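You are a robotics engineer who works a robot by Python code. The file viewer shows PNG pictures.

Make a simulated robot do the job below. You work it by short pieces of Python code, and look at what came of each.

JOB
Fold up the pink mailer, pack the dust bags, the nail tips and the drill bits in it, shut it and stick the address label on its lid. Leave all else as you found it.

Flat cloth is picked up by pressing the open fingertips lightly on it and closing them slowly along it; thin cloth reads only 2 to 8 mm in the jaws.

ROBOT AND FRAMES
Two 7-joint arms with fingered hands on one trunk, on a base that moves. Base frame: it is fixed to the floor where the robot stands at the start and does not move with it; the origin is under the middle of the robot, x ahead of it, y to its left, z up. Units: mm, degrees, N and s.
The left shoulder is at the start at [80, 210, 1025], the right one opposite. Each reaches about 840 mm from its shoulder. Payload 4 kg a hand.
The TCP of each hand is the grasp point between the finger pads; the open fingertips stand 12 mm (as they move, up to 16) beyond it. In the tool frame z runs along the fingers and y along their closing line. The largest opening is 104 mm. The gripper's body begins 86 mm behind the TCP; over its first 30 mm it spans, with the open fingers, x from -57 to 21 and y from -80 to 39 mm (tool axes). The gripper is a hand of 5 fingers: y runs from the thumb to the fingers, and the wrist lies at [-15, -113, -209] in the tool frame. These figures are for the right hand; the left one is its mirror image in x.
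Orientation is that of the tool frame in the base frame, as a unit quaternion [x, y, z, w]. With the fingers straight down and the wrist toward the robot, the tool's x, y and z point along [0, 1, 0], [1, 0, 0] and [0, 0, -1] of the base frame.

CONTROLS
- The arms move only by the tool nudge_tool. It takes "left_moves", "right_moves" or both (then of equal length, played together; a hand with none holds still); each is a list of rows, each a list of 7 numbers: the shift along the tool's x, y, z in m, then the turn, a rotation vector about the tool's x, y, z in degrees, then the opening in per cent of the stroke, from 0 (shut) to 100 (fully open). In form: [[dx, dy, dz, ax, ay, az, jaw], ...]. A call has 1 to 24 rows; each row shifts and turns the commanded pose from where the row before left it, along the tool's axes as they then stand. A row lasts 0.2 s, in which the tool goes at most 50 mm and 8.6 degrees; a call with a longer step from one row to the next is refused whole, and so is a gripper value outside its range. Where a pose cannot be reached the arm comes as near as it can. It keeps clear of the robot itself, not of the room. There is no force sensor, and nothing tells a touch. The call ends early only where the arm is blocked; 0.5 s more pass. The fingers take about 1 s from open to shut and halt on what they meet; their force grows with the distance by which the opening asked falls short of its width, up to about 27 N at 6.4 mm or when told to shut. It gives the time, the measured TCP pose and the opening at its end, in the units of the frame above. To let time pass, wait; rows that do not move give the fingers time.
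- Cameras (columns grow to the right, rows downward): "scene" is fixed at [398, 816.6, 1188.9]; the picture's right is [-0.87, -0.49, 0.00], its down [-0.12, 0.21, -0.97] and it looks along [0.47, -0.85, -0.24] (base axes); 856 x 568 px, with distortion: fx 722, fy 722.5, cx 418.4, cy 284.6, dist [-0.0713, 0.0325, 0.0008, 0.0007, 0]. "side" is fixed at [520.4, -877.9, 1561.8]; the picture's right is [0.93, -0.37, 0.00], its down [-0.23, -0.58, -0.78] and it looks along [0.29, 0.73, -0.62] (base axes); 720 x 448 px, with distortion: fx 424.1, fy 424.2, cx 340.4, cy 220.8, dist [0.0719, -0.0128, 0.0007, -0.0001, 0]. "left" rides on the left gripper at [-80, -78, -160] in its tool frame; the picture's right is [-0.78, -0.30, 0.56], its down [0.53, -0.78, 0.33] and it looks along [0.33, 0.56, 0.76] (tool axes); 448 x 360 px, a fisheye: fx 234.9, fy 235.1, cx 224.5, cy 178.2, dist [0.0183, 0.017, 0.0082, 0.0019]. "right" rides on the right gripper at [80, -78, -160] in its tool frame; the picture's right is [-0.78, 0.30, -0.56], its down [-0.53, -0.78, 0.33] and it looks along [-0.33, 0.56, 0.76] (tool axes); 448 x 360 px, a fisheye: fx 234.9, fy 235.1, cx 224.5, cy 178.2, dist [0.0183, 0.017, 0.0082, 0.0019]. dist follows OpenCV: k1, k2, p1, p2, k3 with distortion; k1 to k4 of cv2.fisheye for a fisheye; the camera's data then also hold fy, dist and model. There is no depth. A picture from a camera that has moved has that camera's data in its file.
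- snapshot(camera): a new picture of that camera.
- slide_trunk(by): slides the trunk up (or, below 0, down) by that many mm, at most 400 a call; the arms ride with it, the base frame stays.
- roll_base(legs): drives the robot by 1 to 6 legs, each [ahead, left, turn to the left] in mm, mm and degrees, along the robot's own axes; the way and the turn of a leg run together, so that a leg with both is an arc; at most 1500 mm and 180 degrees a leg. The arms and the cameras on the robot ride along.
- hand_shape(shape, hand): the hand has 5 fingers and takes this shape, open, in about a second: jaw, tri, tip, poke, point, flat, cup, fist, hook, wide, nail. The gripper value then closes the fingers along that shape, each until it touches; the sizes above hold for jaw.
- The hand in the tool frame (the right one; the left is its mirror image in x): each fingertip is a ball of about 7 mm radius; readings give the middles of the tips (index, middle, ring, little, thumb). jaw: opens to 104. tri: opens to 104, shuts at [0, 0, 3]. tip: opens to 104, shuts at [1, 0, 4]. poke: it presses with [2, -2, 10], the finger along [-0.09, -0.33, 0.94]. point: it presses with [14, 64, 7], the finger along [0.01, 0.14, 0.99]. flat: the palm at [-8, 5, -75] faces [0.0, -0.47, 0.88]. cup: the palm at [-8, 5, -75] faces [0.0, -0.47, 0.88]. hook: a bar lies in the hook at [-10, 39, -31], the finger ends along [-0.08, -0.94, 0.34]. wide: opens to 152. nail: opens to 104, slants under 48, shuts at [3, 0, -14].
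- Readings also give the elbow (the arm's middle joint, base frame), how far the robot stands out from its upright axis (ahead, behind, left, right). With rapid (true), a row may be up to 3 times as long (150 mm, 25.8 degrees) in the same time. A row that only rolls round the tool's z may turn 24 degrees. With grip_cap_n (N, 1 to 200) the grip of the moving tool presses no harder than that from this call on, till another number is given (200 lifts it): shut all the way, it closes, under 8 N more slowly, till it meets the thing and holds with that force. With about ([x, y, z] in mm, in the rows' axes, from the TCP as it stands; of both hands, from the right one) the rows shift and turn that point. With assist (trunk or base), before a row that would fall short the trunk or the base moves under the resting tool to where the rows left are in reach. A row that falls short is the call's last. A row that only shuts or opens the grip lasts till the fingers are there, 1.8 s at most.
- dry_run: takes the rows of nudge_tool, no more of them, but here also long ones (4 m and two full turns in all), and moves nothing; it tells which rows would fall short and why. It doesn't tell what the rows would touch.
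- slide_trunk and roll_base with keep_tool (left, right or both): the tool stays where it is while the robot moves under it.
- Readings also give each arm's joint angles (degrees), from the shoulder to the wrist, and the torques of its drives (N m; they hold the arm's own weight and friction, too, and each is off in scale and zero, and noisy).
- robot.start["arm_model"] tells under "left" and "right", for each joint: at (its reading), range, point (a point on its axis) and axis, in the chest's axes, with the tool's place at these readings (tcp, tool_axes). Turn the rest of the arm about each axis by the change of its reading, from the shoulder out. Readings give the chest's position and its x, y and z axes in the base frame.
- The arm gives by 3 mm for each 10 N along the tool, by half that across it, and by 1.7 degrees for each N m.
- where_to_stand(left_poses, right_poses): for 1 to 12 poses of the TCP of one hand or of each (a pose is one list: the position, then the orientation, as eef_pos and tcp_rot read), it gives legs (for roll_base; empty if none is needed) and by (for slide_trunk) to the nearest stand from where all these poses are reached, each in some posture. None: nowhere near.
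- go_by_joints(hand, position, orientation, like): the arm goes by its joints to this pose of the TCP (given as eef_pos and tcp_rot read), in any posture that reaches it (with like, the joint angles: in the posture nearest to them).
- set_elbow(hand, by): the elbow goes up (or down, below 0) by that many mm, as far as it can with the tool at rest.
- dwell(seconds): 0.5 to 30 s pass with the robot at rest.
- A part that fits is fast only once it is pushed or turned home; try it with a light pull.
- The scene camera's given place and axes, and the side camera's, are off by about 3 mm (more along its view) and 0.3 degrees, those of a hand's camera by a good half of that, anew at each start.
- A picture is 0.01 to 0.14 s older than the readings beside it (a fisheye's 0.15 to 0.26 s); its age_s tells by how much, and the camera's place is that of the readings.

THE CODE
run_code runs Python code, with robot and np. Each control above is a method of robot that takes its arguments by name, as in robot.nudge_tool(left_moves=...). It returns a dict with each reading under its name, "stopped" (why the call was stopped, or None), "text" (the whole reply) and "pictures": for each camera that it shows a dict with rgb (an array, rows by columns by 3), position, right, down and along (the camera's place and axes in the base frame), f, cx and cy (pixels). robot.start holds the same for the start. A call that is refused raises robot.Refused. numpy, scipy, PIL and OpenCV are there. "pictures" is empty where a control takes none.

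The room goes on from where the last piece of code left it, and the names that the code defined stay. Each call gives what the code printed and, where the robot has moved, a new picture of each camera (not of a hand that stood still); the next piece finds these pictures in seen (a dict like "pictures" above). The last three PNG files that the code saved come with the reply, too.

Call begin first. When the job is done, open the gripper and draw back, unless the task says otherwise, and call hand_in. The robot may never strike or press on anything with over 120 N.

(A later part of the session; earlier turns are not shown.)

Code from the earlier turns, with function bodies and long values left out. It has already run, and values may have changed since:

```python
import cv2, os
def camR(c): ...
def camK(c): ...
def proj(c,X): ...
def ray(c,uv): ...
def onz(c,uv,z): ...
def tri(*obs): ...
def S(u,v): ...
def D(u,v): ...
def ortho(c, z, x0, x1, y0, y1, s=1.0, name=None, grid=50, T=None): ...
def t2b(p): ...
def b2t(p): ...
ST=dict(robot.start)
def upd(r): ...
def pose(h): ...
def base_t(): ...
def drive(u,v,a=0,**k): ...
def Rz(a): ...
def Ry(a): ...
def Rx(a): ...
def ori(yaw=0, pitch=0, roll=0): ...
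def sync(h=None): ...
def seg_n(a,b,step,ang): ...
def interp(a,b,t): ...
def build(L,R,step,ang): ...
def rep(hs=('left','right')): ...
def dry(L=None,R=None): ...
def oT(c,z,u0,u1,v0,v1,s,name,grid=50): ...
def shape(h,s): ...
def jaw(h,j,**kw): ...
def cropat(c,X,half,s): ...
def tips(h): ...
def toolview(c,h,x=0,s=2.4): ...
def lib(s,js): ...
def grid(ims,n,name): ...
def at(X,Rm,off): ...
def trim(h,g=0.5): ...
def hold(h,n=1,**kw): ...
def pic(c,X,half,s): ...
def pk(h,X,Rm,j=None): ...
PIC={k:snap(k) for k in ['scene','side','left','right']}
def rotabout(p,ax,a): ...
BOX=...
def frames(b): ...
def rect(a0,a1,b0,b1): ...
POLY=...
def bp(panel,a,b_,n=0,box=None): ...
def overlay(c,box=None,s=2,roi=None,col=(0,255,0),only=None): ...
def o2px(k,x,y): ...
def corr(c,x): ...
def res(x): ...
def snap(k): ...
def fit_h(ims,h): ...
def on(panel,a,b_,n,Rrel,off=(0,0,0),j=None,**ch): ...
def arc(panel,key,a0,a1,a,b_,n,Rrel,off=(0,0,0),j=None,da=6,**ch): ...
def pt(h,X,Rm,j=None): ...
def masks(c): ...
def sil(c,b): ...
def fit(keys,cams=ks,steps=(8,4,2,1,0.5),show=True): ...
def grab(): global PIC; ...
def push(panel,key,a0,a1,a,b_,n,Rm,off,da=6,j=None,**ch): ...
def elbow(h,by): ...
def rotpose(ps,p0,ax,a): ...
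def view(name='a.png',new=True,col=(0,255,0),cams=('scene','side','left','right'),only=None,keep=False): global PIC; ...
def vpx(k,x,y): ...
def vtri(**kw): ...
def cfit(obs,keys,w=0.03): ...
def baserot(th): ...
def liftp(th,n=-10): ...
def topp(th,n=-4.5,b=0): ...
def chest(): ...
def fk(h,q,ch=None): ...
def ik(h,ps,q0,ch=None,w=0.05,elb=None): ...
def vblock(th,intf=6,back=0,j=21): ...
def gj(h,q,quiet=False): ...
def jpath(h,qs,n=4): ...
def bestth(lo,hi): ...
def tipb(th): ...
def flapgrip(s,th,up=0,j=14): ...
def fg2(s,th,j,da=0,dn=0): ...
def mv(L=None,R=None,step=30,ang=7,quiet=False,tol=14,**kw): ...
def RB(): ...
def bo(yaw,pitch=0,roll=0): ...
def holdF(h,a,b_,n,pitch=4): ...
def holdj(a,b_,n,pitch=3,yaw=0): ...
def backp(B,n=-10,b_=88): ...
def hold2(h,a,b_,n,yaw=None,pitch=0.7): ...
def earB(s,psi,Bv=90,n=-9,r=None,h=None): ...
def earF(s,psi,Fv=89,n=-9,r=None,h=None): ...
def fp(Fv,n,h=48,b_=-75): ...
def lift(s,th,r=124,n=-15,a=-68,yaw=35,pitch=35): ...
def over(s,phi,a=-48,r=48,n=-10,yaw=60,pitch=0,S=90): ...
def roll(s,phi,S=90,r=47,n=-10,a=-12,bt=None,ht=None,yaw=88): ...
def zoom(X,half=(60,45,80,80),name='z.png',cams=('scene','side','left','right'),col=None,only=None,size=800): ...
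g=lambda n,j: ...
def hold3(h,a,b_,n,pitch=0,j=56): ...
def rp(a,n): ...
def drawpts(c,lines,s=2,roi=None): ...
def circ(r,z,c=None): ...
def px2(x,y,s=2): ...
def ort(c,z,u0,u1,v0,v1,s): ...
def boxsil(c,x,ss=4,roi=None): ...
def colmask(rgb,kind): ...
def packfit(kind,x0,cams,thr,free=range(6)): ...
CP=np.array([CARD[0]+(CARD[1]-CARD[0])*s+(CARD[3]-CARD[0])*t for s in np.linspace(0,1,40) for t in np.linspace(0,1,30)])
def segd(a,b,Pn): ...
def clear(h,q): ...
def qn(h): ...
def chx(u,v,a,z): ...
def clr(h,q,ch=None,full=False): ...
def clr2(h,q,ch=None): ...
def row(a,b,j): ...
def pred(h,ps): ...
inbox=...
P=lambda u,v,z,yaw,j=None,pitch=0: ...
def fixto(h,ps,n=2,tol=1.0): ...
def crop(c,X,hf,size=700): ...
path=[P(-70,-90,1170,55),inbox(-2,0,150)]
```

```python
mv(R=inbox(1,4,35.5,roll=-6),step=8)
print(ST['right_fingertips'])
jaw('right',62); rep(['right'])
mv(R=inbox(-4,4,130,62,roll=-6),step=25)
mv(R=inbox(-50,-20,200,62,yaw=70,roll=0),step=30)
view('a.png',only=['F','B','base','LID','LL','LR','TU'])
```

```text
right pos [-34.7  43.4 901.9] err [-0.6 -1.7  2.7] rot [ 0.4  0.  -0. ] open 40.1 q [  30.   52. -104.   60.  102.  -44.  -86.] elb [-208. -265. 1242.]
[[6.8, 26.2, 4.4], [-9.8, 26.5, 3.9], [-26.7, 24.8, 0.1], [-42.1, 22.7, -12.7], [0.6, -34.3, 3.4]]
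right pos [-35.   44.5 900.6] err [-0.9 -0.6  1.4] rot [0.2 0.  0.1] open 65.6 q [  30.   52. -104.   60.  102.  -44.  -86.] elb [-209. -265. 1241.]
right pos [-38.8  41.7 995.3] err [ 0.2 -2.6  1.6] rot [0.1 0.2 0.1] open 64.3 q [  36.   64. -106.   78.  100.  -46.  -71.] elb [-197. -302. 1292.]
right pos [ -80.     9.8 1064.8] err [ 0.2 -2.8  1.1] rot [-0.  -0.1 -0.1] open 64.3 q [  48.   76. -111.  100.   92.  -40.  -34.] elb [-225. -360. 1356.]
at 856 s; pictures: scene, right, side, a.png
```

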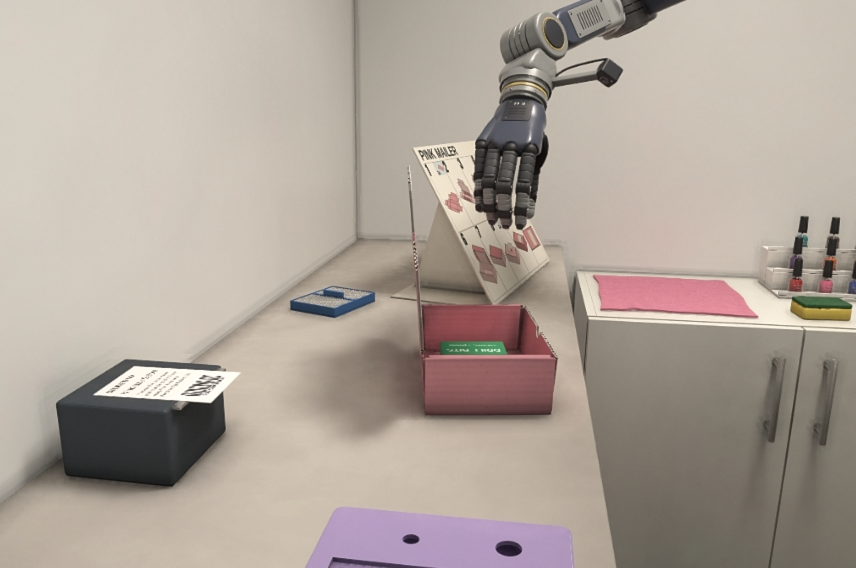

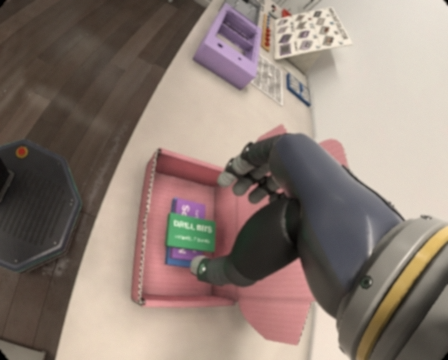

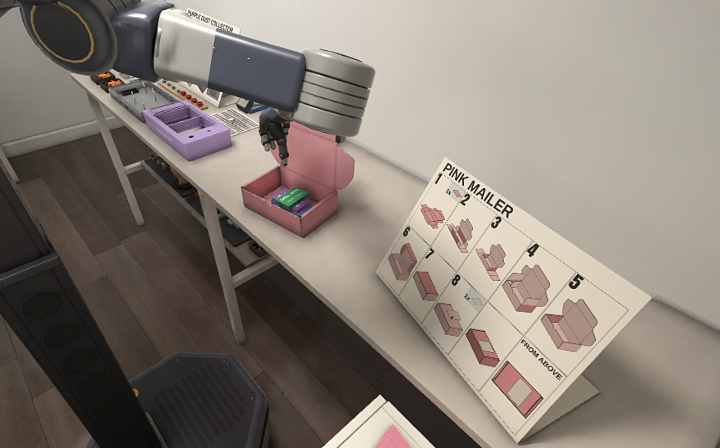

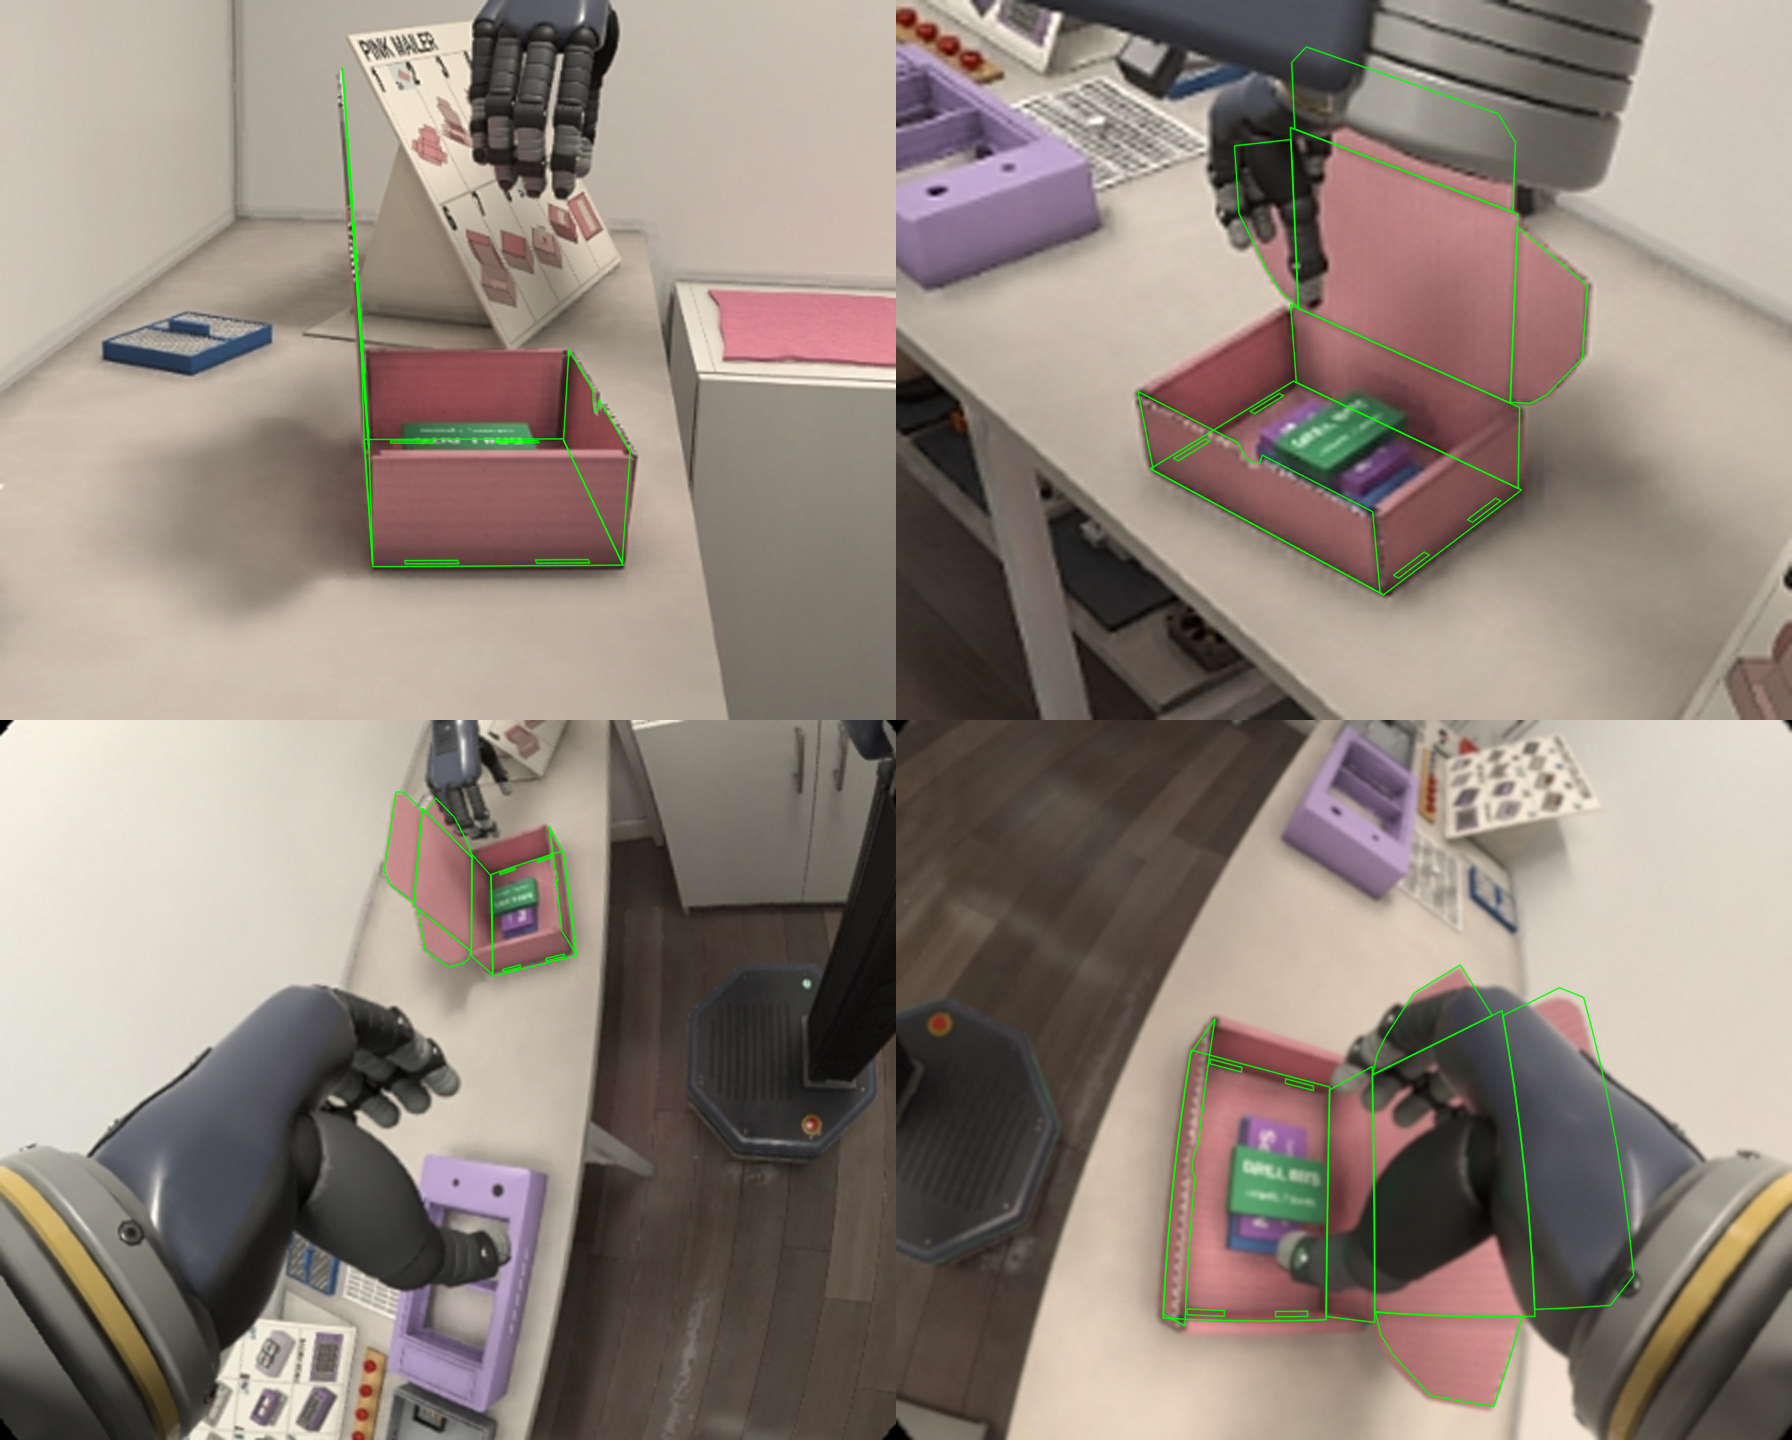

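```python
names=[k for k,v in globals().items() if isinstance(v,dict) and 'LL' in v and 'TU' in v and k!='BOX']
print(names)
for k in names:
    d=globals()[k]
    for kk in('LL','TU','LID'): print(k,kk,np.array(d[kk]).tolist())
c=PIC['side']
grid([cv2.resize(c['rgb'][225:440,370:570],(1200,1290),interpolation=cv2.INTER_CUBIC)],1,'s1.png')
```

```text
['B0', 'BFL']
B0 LL 0
B0 TU 0
B0 LID -2
BFL LL 0
BFL TU 0
BFL LID 0
at 856 s; pictures: s1.png
```

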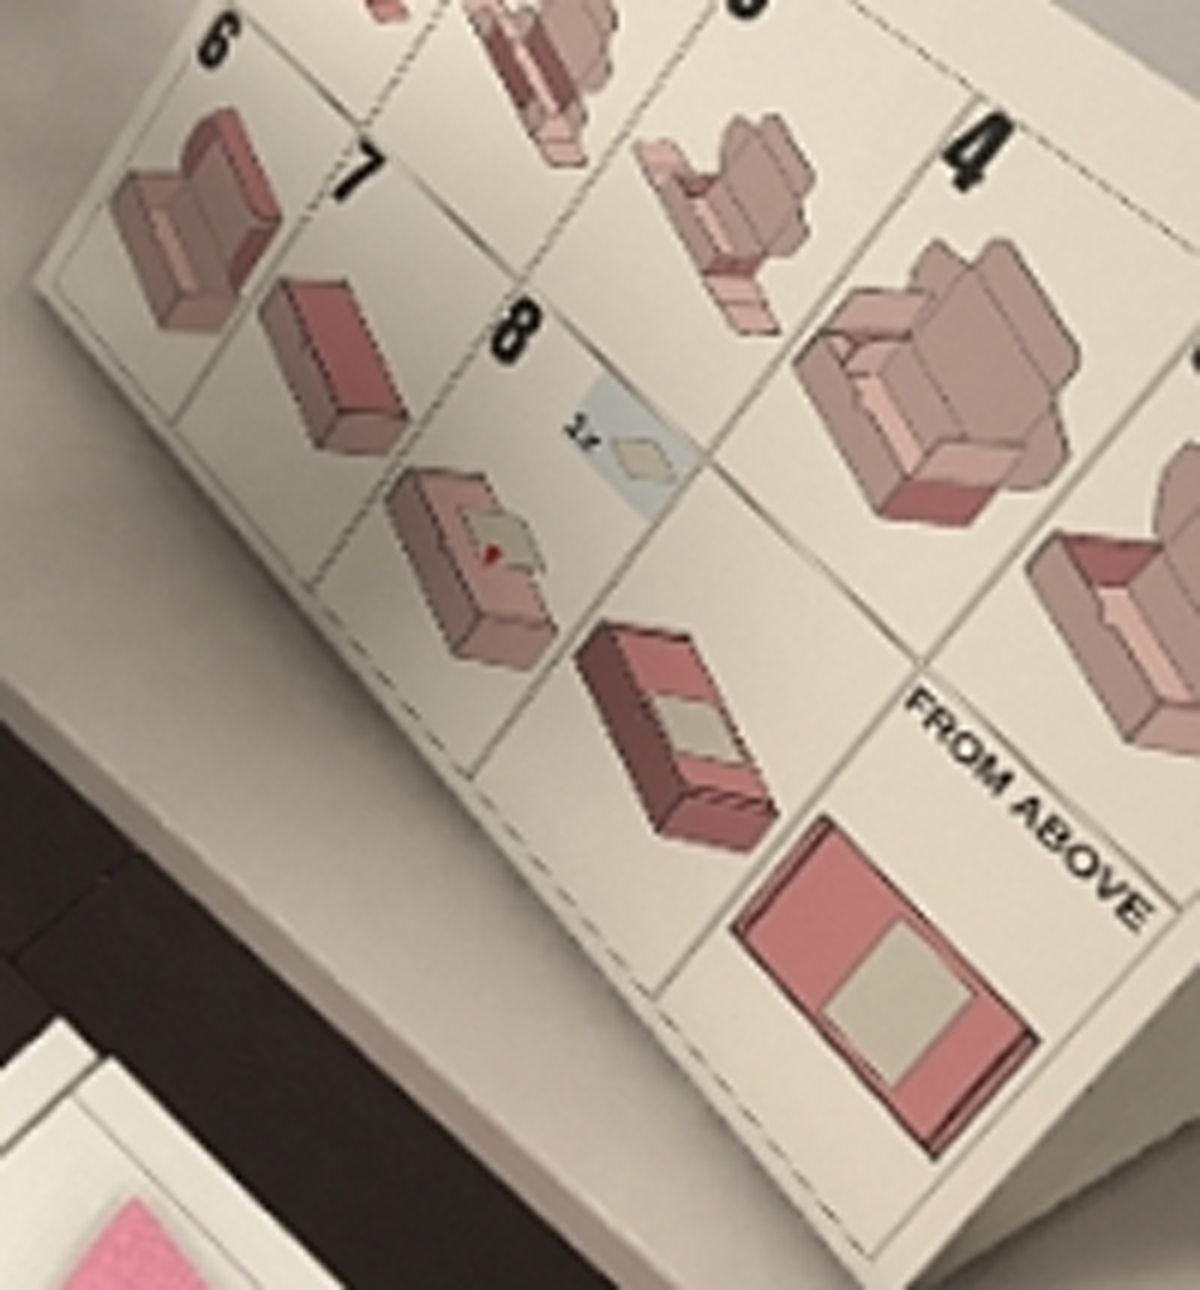

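```python
for k,pl in POLY:
    if k in('LL','TU','LID'): print(k,pl)
print(CP.shape)
def sideR(h,psi,tilt=0,box=None):
    # hand pointing inboard, thumb toward robot; psi: turned so it points backward; tilt: pointing down
    sg=1 if h=='right' else -1
    z=np.array([np.sin(np.radians(psi)),sg*np.cos(np.radians(psi)),0]); y=np.array([np.cos(np.radians(psi)),-sg*np.sin(np.radians(psi)),0])
    z=z*np.cos(np.radians(tilt))+np.array([0,0,-1])*np.sin(np.radians(tilt))
    return Rz((box or BOX)['yaw'])@np.c_[np.cross(y,z),y,z]
def sweep(h,poses,q0,ch,elb=None):
    q=np.array(q0,float); out=[]
    for ps in poses:
        q,err=ik(h,ps,q,ch=ch,w=0.02,elb=elb); _,_,J=fk(h,q,ch); out.append(q)
        print(h,ps[0].round(),q.round(),round(err,1),'wr',J[5].round(),clr2(h,q,ch)[:2],J[3].round())
    return out
for bu,cz in((-560,1250),(-620,1350)):
  ch=chx(bu,41-(-34-bu)*np.tan(np.radians(10)),10,cz)
  for tilt in(0,30):
    print(bu,cz,tilt)
    for h,sg in(('right',-1),('left',1)):
        poses=[(bp('LID',235,sg*(98+r),n),sideR(h,psi,tilt)) for r,n,psi in((45,0,0),(32,32,40),(0,45,60),(-25,37,65))]
        sweep(h,poses,[30,40,-40,90,0,0,0] if h=='right' else [30,40,-40,90,0,0,0],ch)
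```

```text
LID [(136.3, -98), (272.5, -98), (272.5, 98), (136.3, 98)]
TU [(272.5, -94), (318, -94), (332, -80), (332, 80), (318, 94), (272.5, 94)]
LL [(137, 98), (143, 115), (155, 128), (192, 154), (243, 154), (264, 98)]
(1200, 3)
-560 1250 0
right [  69.  -86. 1028.] [ 26.  32. -12.  60.  96. -69.   1.] 0.0 wr [  -7. -312. 1013.] (-13, 'wrist') [-305. -285.  986.]
right [  35.  -79. 1030.] [ 19.   1. -17.  98.  60. -17.  31.] 0.1 wr [-168. -203. 1015.] (121, 'hand') [-458. -245.  950.]
right [  17.  -50. 1031.] [  8.  -1. -30. 100. 105.  30. -18.] 0.0 wr [-217.  -97. 1016.] (175, 'hand') [-465. -252.  951.]
right [  20.  -23. 1031.] [  2.   5. -34.  95. 102.  46. -12.] 0.0 wr [-216.  -51. 1016.] (204, 'hand') [-430. -251.  950.]
left [  19.  196. 1028.] [ 25.  32. -12.  60.  96. -68.   2.] 0.0 wr [-129.  382. 1013.] (473, 'thumb') [-402.  258.  986.]
left [ -10.  177. 1030.] [ 19.   0. -18.  98.  59. -16.  32.] 0.1 wr [-243.  225. 1015.] (424, 'thumb') [-532.  170.  950.]
left [ -17.  144. 1031.] [  7.  -1. -30.  99. 104.  31. -17.] 0.0 wr [-253.  108. 1016.] (380, 'thumb') [-539.  175.  951.]
left [  -5.  120. 1031.] [  1.   6. -34.  94. 102.  47. -12.] 0.0 wr [-237.   65. 1016.] (354, 'thumb') [-504.  186.  950.]
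-560 1250 30
right [  69.  -86. 1028.] [ 34.  39. -28.  74.  71. -68.  15.] 0.0 wr [ -10. -292. 1120.] (40, 'wrist') [-287. -320. 1005.]
right [  35.  -79. 1030.] [ 22.  13. -26. 109.   9. -54.  69.] 0.0 wr [-158. -185. 1122.] (134, 'hand') [-395. -260.  954.]
right [  17.  -50. 1031.] [  6.  13. -33. 109. -33. -67. 109.] 0.0 wr [-201.  -84. 1123.] (188, 'hand') [-388. -248.  955.]
right [  20.  -23. 1031.] [ -1.  19. -34. 103. -40. -75. 120.] 0.0 wr [-199.  -39. 1122.] (217, 'hand') [-359. -236.  961.]
left [  19.  196. 1028.] [ 33.  38. -28.  75.  71. -67.  15.] 0.0 wr [-126.  362. 1120.] (473, 'thumb') [-396.  297. 1005.]
left [ -10.  177. 1030.] [ 21.  13. -26. 109.   8. -54.  70.] 0.0 wr [-228.  212. 1122.] (424, 'thumb') [-477.  205.  954.]
left [ -17.  144. 1031.] [  5.  14. -33. 109. -34. -68. 110.] 0.0 wr [-234.  101. 1123.] (380, 'thumb') [-464.  197.  955.]
left [  -5.  120. 1031.] [ -2.  19. -35. 103. -40. -76. 121.] 0.0 wr [-217.   59. 1122.] (354, 'thumb') [-432.  195.  962.]
-620 1350 0
right [  69.  -86. 1028.] [ 16.  55.  29.   2.  72. -73. -35.] 1.7 wr [  -9. -311. 1015.] (-10, 'wrist') [-266. -268. 1164.]
right [  35.  -79. 1030.] [-22.  13.  31.  68. 112. -23. -30.] 0.0 wr [-168. -203. 1015.] (121, 'hand') [-466. -218. 1054.]
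right [  17.  -50. 1031.] [-28.   9.  12.  71.  66.  26.  24.] 0.1 wr [-217.  -97. 1016.] (175, 'hand') [-483. -232. 1051.]
right [  20.  -23. 1031.] [-34.  14.  12.  65.  72.  37.  19.] 0.0 wr [-216.  -51. 1016.] (204, 'hand') [-466. -213. 1054.]
left [  19.  196. 1028.] [ 16.  55.  30.   2.  72. -73. -35.] 1.2 wr [-130.  381. 1014.] (473, 'thumb') [-358.  255. 1164.]
left [ -10.  177. 1030.] [-24.  13.  32.  68. 113. -22. -31.] 0.0 wr [-243.  225. 1015.] (424, 'thumb') [-529.  140. 1054.]
left [ -17.  144. 1031.] [-30.   9.  12.  70.  67.  27.  24.] 0.1 wr [-253.  108. 1016.] (380, 'thumb') [-549.  148. 1051.]
left [  -5.  120. 1031.] [-35.  14.  12.  65.  72.  37.  19.] 0.0 wr [-237.   65. 1016.] (354, 'thumb') [-526.  134. 1055.]
-620 1350 30
right [  69.  -86. 1028.] [ 19.  44. -12.  43.  73. -61. -10.] 0.0 wr [ -10. -292. 1120.] (40, 'wrist') [-311. -288. 1121.]
right [  35.  -79. 1030.] [ -2.  15.   1.  84.  13. -34.  56.] 0.1 wr [-158. -186. 1122.] (134, 'hand') [-446. -240. 1055.]
right [  17.  -50. 1031.] [-18.  14.  -2.  86. -41. -45. 117.] 0.0 wr [-201.  -84. 1123.] (188, 'hand') [-455. -229. 1054.]
right [  20.  -23. 1031.] [-23.  18.  -3.  80. -50. -52. 128.] 0.0 wr [-199.  -39. 1122.] (217, 'hand') [-437. -212. 1059.]
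left [  19.  196. 1028.] [ 19.  44. -12.  43.  74. -61. -10.] 0.0 wr [-126.  362. 1120.] (473, 'thumb') [-408.  259. 1120.]
left [ -10.  177. 1030.] [ -2.  15.   1.  84.  12. -33.  57.] 0.1 wr [-228.  212. 1122.] (424, 'thumb') [-518.  169. 1055.]
left [ -17.  144. 1031.] [-19.  14.  -2.  85. -42. -45. 118.] 0.0 wr [-233.  101. 1123.] (380, 'thumb') [-522.  154. 1055.]
left [  -5.  120. 1031.] [-23.  19.  -3.  79. -51. -52. 129.] 0.0 wr [-217.   59. 1122.] (354, 'thumb') [-498.  145. 1060.]
at 856 s; pictures: none, as the robot has not moved
```

```python
mv(R=P(-170,-90,1240,45,40))
print(ST['stands out'])
drive(-560,-52,10); sync()
print(ST['stands out'], chest())
rep()
print(clr2('right',qn('right')))
```

```text
right pos [-170.1  -91.7 1239.2] err [-0.1 -1.7 -0.8] rot [ 0.  -0.2 -0.1] open 42.1 q [ 88. 102. -86. 138.  97. -46.   7.] elb [-413. -420. 1484.]
[386.0, 270.0, 530.0, 575.0]
base [-559.6  -46.2   10.1]
[385.0, 270.0, 528.0, 577.0] (array([-558.1,  -51. , 1423.1]), array([[ 1. , -0.2,  0. ],
       [ 0.2,  1. , -0. ],
       [ 0. ,  0. ,  1. ]]))
left pos [-387.5  377.1 1291.3] err [0. 0. 0.] rot [0. 0. 0.] open 61.9 q [ 106.   67.  -49.  111.  110. -115.  -45.] elb [-650.  406. 1298.]
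right pos [-218.1 -167.  1237.4] err [0. 0. 0.] rot [0. 0. 0.] open 42.1 q [ 88. 102. -86. 138.  97. -46.   7.] elb [-405. -534. 1487.]
(357, 'hand', 282, 'elbow', [-407.0, -537.0, 1486.0])
at 861 s; pictures: scene, right, left, side
```

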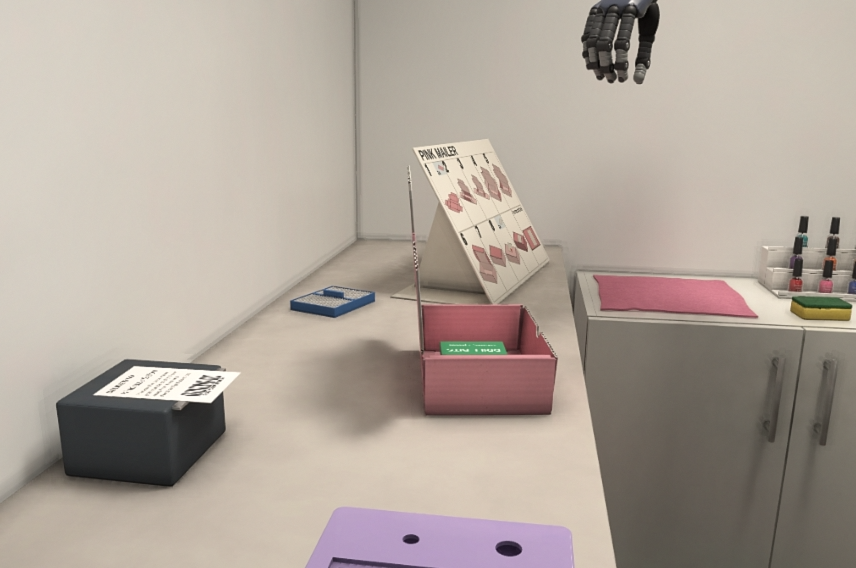

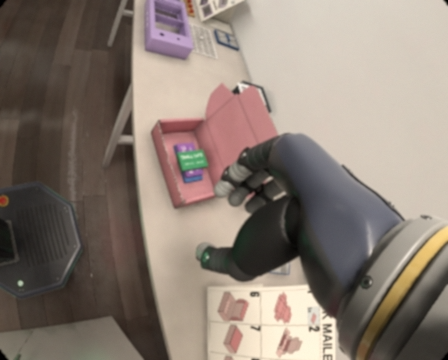

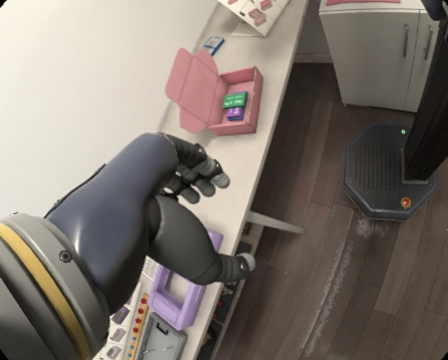

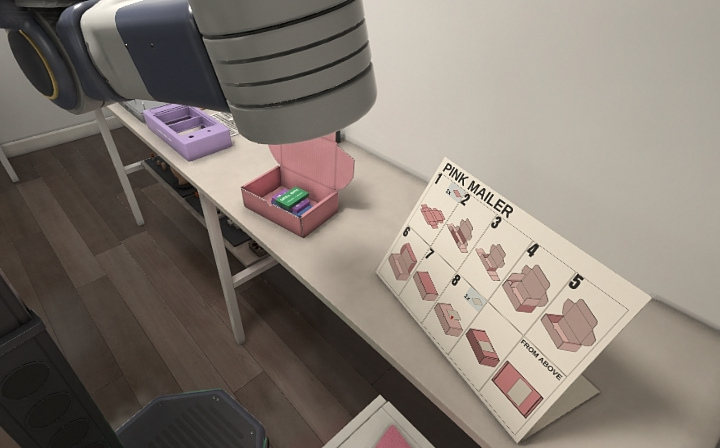

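```python
def flapP(h,th,psi,j=0,r=42,al=226,tilt=20,mode='pinch',d=(0,0,0),box=None):
    """pinch: TCP on the flap's mid plane; push: index tip on the flap's outside"""
    sg=-1 if h=='right' else 1; bx=dict(box or BOX); key='LR' if h=='right' else 'LL'; bx[key]=th
    Rm=sideR(h,psi,tilt,bx); sx=1 if h=='right' else -1
    if mode=='pinch': X=bp(key,al,sg*(98+r),-1.35,bx); p=at(X,Rm,[sx*1,-0.5,3.4])
    else: X=bp(key,al+5,sg*(98+r),-2.7-7,bx); p=at(X,Rm,[sx*6,7+0.52*j,4])
    return (p+Rz(bx['yaw'])@(np.array(d)*[1,sg,1]),Rm,j)
ch=chx(*base_t(),1260)
QS={}
for h in('right','left'):
    poses=[flapP(h,0,30,40,d=(-150,90,40)),flapP(h,10,22,40,d=(-15,40,10)),flapP(h,15,20),flapP(h,45,42),flapP(h,80,60),flapP(h,100,56,25,mode='push'),flapP(h,122,52,25,mode='push')]
    QS[h]=sweep(h,poses,[25,30,-28,100,50,-50,30],ch,elb=1000)
ch0=chest()
for h in QS: jpath(h,[qn(h),QS[h][0]],6)
```

```text
right [ -64. -201. 1059.] [ 46.  -1.  -6. 118.  61. -74.  23.] 0.0 wr [-240. -352. 1117.] (112, 'hand') [-462. -223.  961.]
right [  54. -129. 1030.] [ 62.  26. -55.  92.  69. -46.  31.] 0.0 wr [ -99. -303. 1087.] (57, 'hand') [-380. -341.  985.]
right [  58.  -87. 1020.] [ 61.  31. -65.  89.  69. -37.  36.] 0.0 wr [ -89. -266. 1078.] (75, 'wrist') [-363. -361.  998.]
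right [  36.  -80. 1021.] [ 73.  24. -89. 105.   0. -33. 103.] 0.1 wr [-167. -191. 1079.] (126, 'hand') [-402. -355.  987.]
right [  19.  -60. 1022.] [ 56.  28. -96. 107. -36. -63. 144.] 0.0 wr [-208. -103. 1080.] (170, 'hand') [-355. -352.  997.]
right [   1.  -41. 1023.] [  57.   29. -100.  109.  -35.  -62.  144.] 0.0 wr [-223. -100. 1080.] (189, 'hand') [-354. -358. 1000.]
right [  -1.  -26. 1023.] [ 57.  29. -99. 109. -33. -58. 142.] 0.0 wr [-220. -100. 1080.] (198, 'hand') [-352. -358. 1000.]
left [-145.  258. 1059.] [ 44.  -3.  -7. 120.  60. -71.  24.] 0.0 wr [-362.  340. 1117.] (546, 'thumb') [-537.  151.  962.]
left [ -10.  231. 1030.] [ 62.  26. -57.  93.  66. -44.  34.] 0.0 wr [-213.  342. 1087.] (491, 'thumb') [-492.  297.  986.]
left [   8.  193. 1020.] [ 59.  30. -66.  90.  66. -35.  39.] 0.0 wr [-191.  311. 1078.] (451, 'thumb') [-481.  320.  998.]
left [ -10.  179. 1021.] [ 69.  24. -89. 105.  -5. -35. 108.] 0.1 wr [-239.  214. 1079.] (422, 'thumb') [-511.  303.  987.]
left [ -19.  154. 1022.] [ 50.  28. -93. 106. -37. -65. 145.] 0.0 wr [-247.  117. 1080.] (389, 'thumb') [-461.  312.  997.]
left [ -30.  130. 1023.] [ 51.  29. -98. 108. -36. -65. 145.] 0.0 wr [-260.  108. 1080.] (369, 'thumb') [-461.  317. 1000.]
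left [ -26.  115. 1023.] [ 51.  29. -97. 108. -34. -61. 143.] 0.0 wr [-257.  110. 1080.] (356, 'thumb') [-460.  317. 1000.]
[ 81.  85. -73. 135.  91. -51.  10.] tcp [-178. -112. 1307.] wrist [-261. -265. 1470.] elb [-369. -534. 1392.]
[ 74.  68. -59. 132.  85. -55.  12.] tcp [-143.  -92. 1377.] wrist [-248. -279. 1481.] elb [-343. -500. 1301.]
[ 67.  51. -46. 128.  79. -60.  15.] tcp [-108. -110. 1420.] wrist [-234. -306. 1470.] elb [-337. -441. 1222.]
[ 60.  34. -33. 125.  73. -65.  18.] tcp [ -72. -150. 1412.] wrist [-222. -335. 1430.] elb [-357. -369. 1164.]
[ 53.  16. -20. 122.  67. -69.  21.] tcp [ -50. -190. 1341.] wrist [-221. -355. 1362.] elb [-402. -295. 1130.]
[ 46.  -1.  -6. 118.  61. -74.  23.] tcp [ -69. -212. 1222.] wrist [-245. -362. 1279.] elb [-467. -232. 1123.]
[  96.   56.  -42.  112.  102. -108.  -33.] tcp [-314.  353. 1293.] wrist [-423.  447. 1483.] elb [-596.  395. 1243.]
[  86.   44.  -35.  114.   93. -100.  -22.] tcp [-252.  325. 1300.] wrist [-401.  436. 1449.] elb [-548.  363. 1197.]
[ 75.  32. -28. 115.  85. -93. -10.] tcp [-205.  300. 1304.] wrist [-381.  420. 1409.] elb [-515.  315. 1161.]
[ 65.  21. -21. 117.  76. -86.   1.] tcp [-171.  279. 1296.] wrist [-366.  396. 1366.] elb [-501.  256. 1137.]
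[ 55.   9. -14. 118.  68. -78.  13.] tcp [-151.  263. 1269.] wrist [-359.  365. 1322.] elb [-510.  196. 1125.]
[ 44.  -3.  -7. 120.  60. -71.  24.] tcp [-148.  248. 1223.] wrist [-364.  330. 1280.] elb [-540.  142. 1125.]
at 861 s; pictures: none, as the robot has not moved
```

```python
gj('right',[50,8,-22,112,60,-62,26])
gj('left',[50,8,-22,112,60,-62,26])
print(chest())
upd(robot.slide_trunk(by=float(1260-chest()[0][2]))); sync(); rep()
view('a.png',only=['F','B','base','LID','LL','LR','TU'])
```

```text
right pos [ -15.2 -181.2 1248. ] err [-0.3  0.4 -0.1] rot [ 0.2 -0.2  0.2] open 42.1 q [  87.   82. -117.  112.  112.   13.   35.] elb [-396. -538. 1389.]
Traceback (most recent call last):
  File "code150", line 2, in <module>
    gj('left',[50,8,-22,112,60,-62,26])
    ~~^^^^^^^^^^^^^^^^^^^^^^^^^^^^^^^^^
  File "code50", line 4, in gj
    r=upd(robot.go_by_joints(hand=h,position=[float(x) for x in t2b(p)],orientation=[float(x) for x in Rot.from_matrix(RT@Rm).as_quat()],like=[float(x) for x in q]))
          ~~~~~~~~~~~~~~~~~~^^^^^^^^^^^^^^^^^^^^^^^^^^^^^^^^^^^^^^^^^^^^^^^^^^^^^^^^^^^^^^^^^^^^^^^^^^^^^^^^^^^^^^^^^^^^^^^^^^^^^^^^^^^^^^^^^^^^^^^^^^^^^^^^^^^^^^^^
Refused: it found no way there; nothing moved
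at 863 s; pictures: scene, right, side
```

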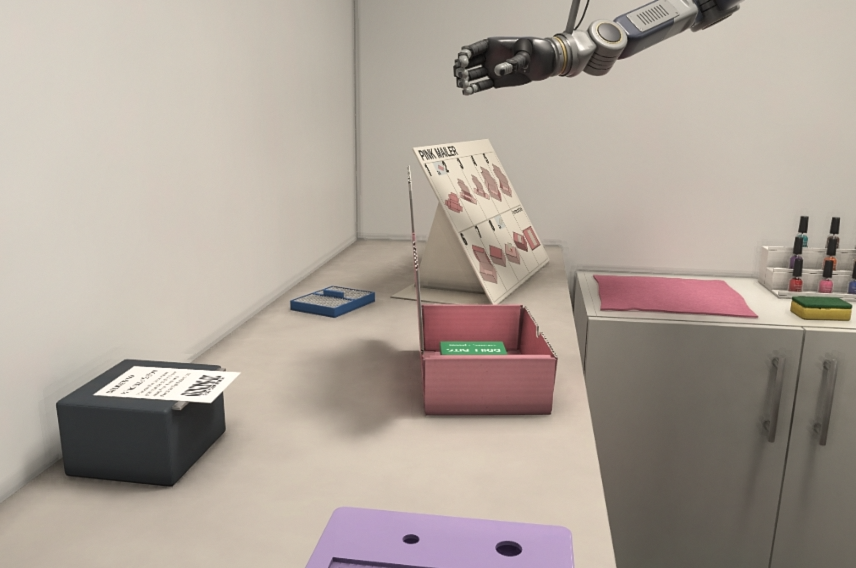

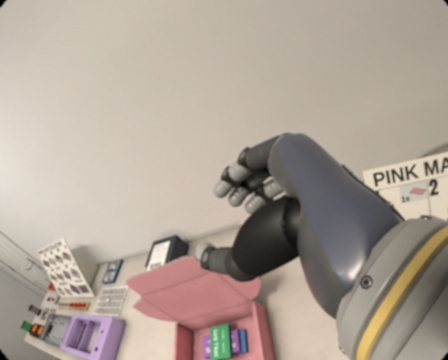

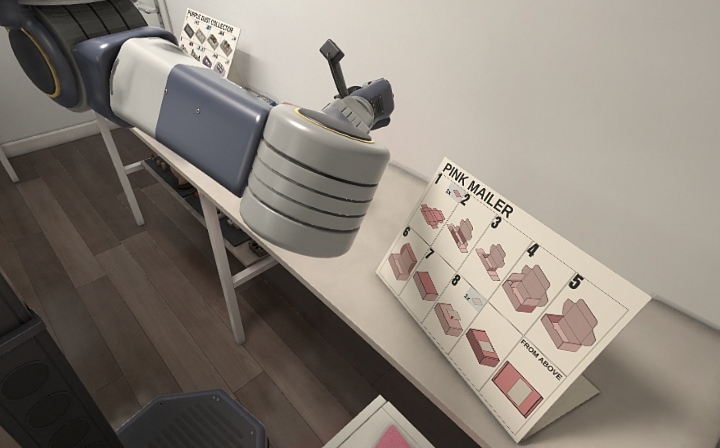

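```python
pL,RL,_=fk('left',[50,8,-22,112,60,-62,26]); print(pL)
sync('left')
mid=(np.array([-250,300,1260.]),pose('left')[1],40)
dry(L=[mid,(pL,RL,40)])
q=qn('left')
for ps in [mid]+[interp(mid[:2],(pL,RL),t) for t in(.25,.5,.75,1)]:
    q,err=ik('left',ps,q,w=0.05); print(q.round(),round(err,1),fk('left',q)[2][3].round())
```

```text
[ -89.2  255.9 1249.7]
every row is in reach
left fingertips at the last pose, as now bent (base frame): [[638.0, 255.0, 1259.0], [634.0, 259.0, 1243.0], [628.0, 266.0, 1230.0], [615.0, 278.0, 1219.0], [596.0, 192.0, 1246.0]]
[ 81.  67. -59. 112.  95. -98. -27.] 0.0 [-539.  442. 1300.]
[ 82.  58. -59. 107.  94. -89. -15.] 0.0 [-543.  419. 1259.]
[ 84.  47. -60. 106.  90. -78.  -2.] 0.0 [-549.  380. 1212.]
[ 86.  32. -61. 109.  81. -66.  13.] 0.0 [-549.  319. 1166.]
[ 85.  14. -63. 112.  64. -54.  31.] 0.1 [-539.  235. 1132.]
at 863 s; pictures: scene, side
```

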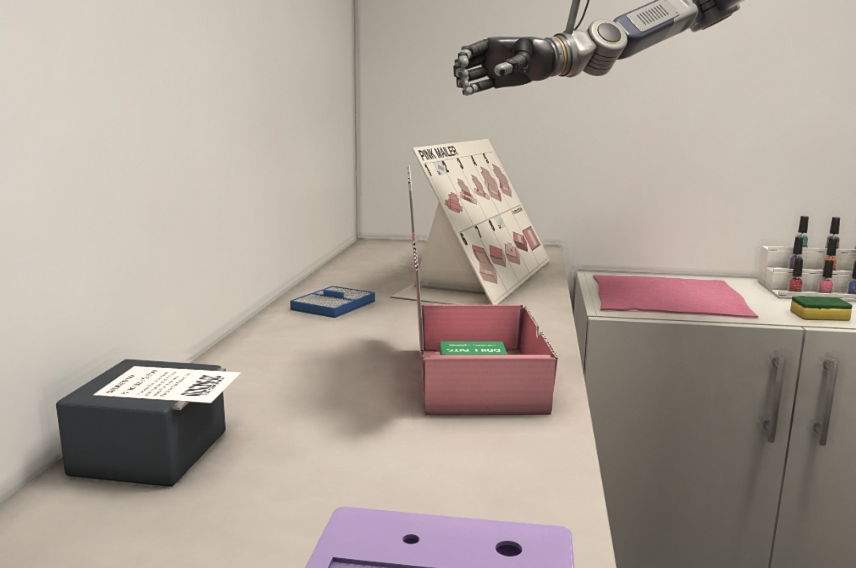

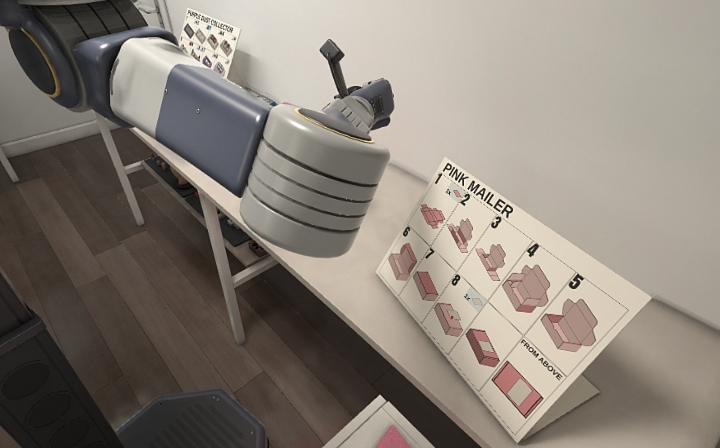

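```python
mv(L=[mid,(pL,RL,40)])
elbow('right',-220); sync('right')
print(chest())
upd(robot.slide_trunk(by=float(1265-chest()[0][2]))); sync(); rep()
view('a.png',only=['F','B','base','LID','LL','LR','TU'])
```

```text
left pos [ -88.   256.6 1250.6] err [1.2 0.7 0.9] rot [-0.1  0.1 -0.2] open 41.9 q [ 89.  17. -67. 113.  64. -52.  33.] elb [-546.  250. 1133.]
right pos [ -16.5 -182.5 1248.4] err [-1.7 -0.9  0.3] rot [ 0.2 -0.2  0.2] open 42.1 q [  91.   72. -111.  112.  152.    5.  -13.] elb [-420. -527. 1336.]
(array([-556. ,  -50.5, 1423.7]), array([[ 1. , -0.2,  0. ],
       [ 0.2,  1. , -0. ],
       [-0. ,  0. ,  1. ]]))
left pos [ -88.9  257.2 1094. ] err [0. 0. 0.] rot [0. 0. 0.] open 41.9 q [ 89.  17. -67. 113.  65. -52.  33.] elb [-545.  248.  977.]
right pos [ -15.8 -181.9 1090.6] err [0. 0. 0.] rot [0. 0. 0.] open 42.1 q [  91.   72. -111.  113.  154.    5.  -14.] elb [-422. -528. 1178.]
at 872 s; pictures: scene, right, left, side, a.png
```

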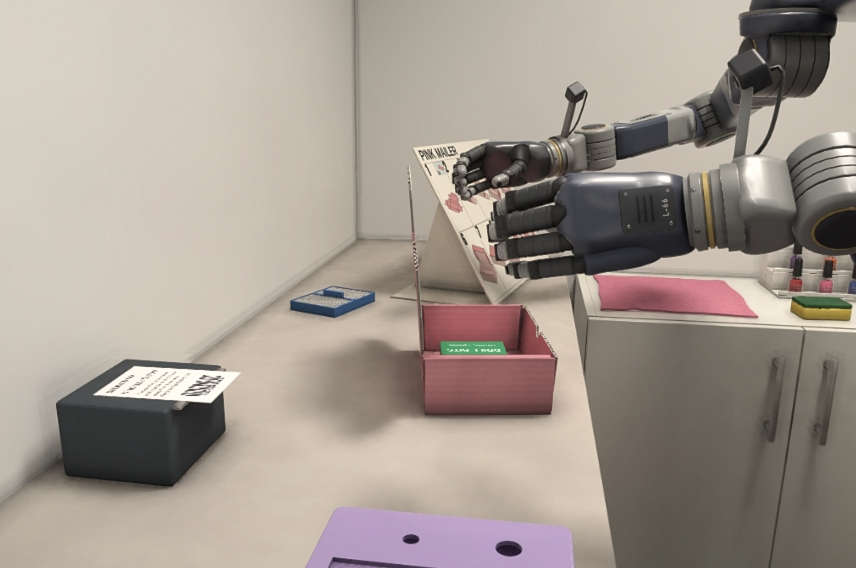

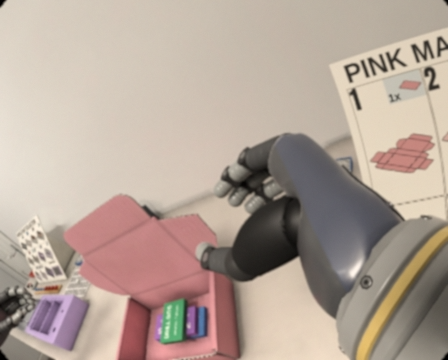

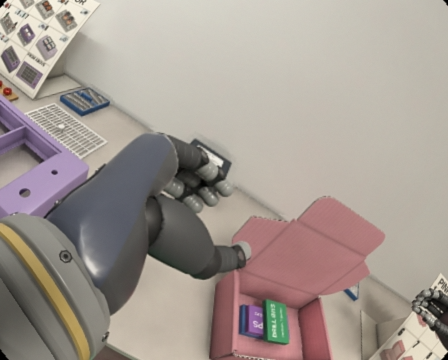

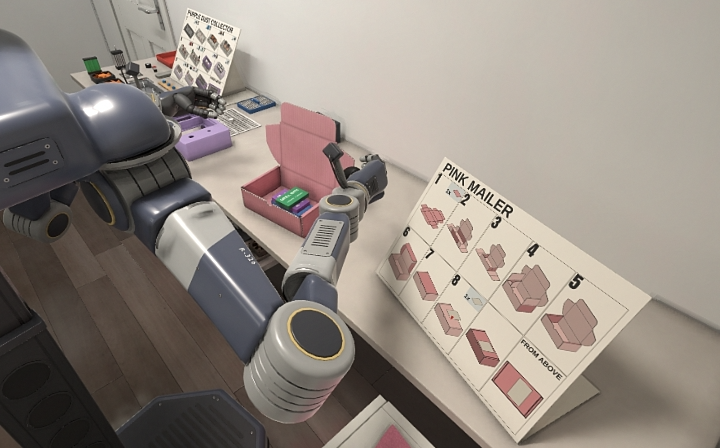

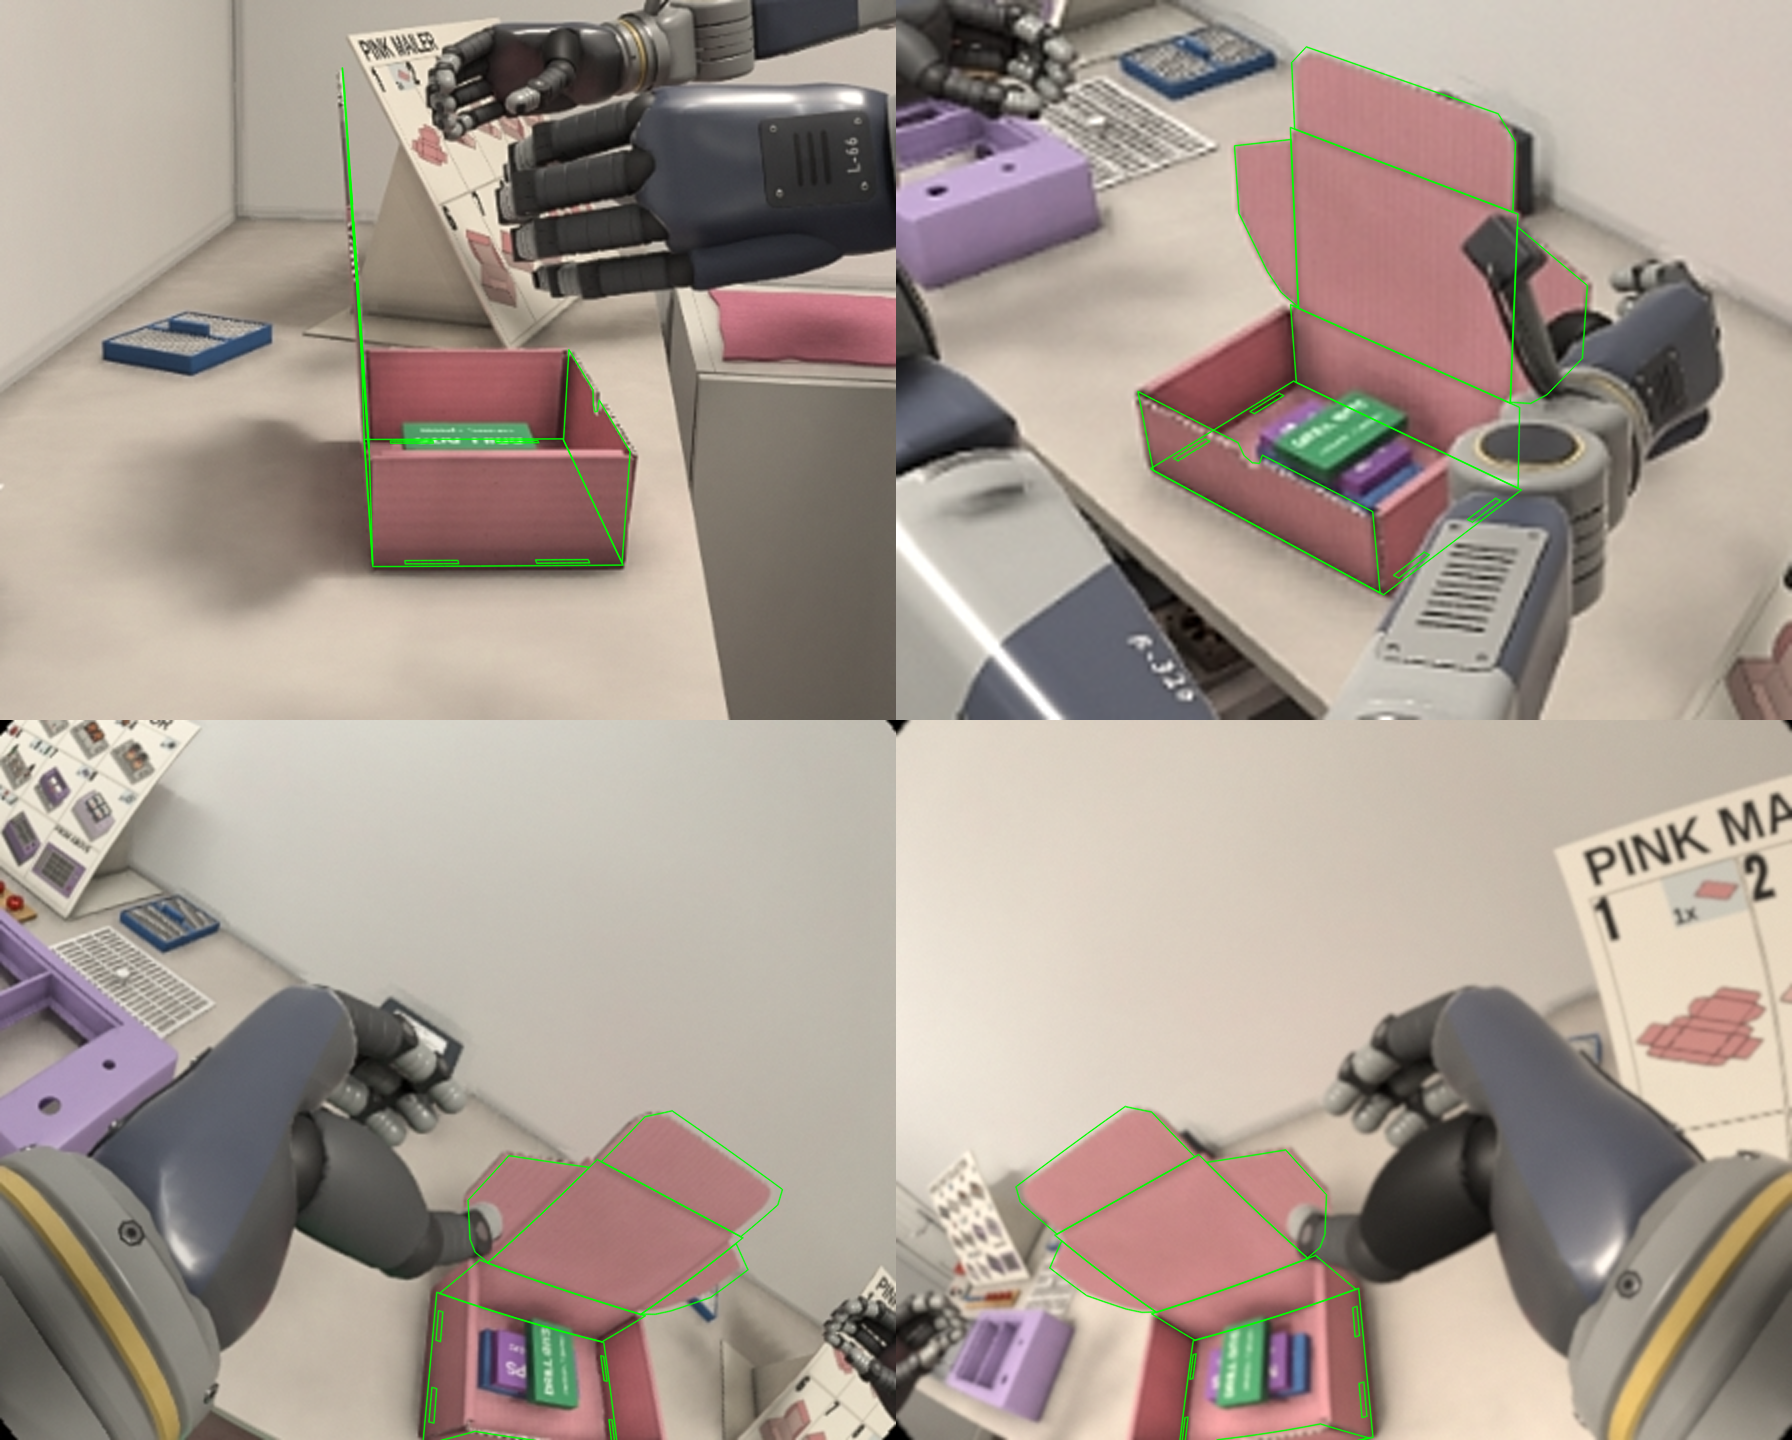

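```python
q0=qn('right')
q1=q0.copy(); q1[5]=-35
jpath('right',[q0,q1],4)
q1b=np.array([100,72,-105,128,140,-35,-14.])
jpath('right',[q0,q1b],4)
print(BOX['u'],BOX['v'],bp('LID',332,-94),bp('LR',243,-154))
```

```text
[  91.   72. -111.  113.  154.   -5.  -14.] tcp [ -47. -155. 1091.] wrist [-194. -339. 1129.] elb [-420. -531. 1177.]
[  91.   72. -111.  113.  154.  -15.  -14.] tcp [ -81. -132. 1092.] wrist [-194. -339. 1129.] elb [-420. -531. 1177.]
[  91.   72. -111.  113.  154.  -25.  -14.] tcp [-119. -115. 1095.] wrist [-194. -339. 1129.] elb [-420. -531. 1177.]
[  91.   72. -111.  113.  154.  -35.  -14.] tcp [-158. -105. 1099.] wrist [-194. -339. 1129.] elb [-420. -531. 1177.]
[  94.   72. -109.  116.  150.   -5.  -14.] tcp [ -61. -148. 1112.] wrist [-206. -335. 1143.] elb [-431. -532. 1177.]
[  96.   72. -108.  120.  147.  -15.  -14.] tcp [-111. -120. 1128.] wrist [-219. -331. 1157.] elb [-442. -532. 1177.]
[  98.   72. -106.  124.  143.  -25.  -14.] tcp [-165. -101. 1138.] wrist [-232. -327. 1170.] elb [-453. -532. 1176.]
[ 100.   72. -105.  128.  140.  -35.  -14.] tcp [-220.  -90. 1141.] wrist [-247. -323. 1183.] elb [-464. -531. 1176.]
-34.40000000000002 41 [  66.9  -36.6 1124.9] [  71.2  -96.8 1036.1]
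at 872 s; pictures: none, as the robot has not moved
```

```python
ps=[fk('right',q0+(q1-q0)*t)[:2] for t in np.linspace(0,1,9)[1:]]
mv(R=ps)
elbow('right',-170); sync('right')
print(clr2('right',qn('right')))
```

```text
right pos [-156.7 -104.5 1100.2] err [1.6 0.5 0.7] rot [ 0.2  0.5 -0.1] open 42.1 q [  93.   68. -108.  113.  145.  -38.   -6.] elb [-433. -526. 1152.]
right pos [-156.8 -103.3 1099.4] err [ 1.4  1.7 -0.1] rot [ 0.2  0.6 -0.2] open 42.1 q [ 98.  24. -80. 113.  98. -76.  20.] elb [-458. -358.  989.]
(191, 'wrist', 434, 'hand', [-459.0, -360.0, 987.0])
at 876 s; pictures: scene, right, side
```

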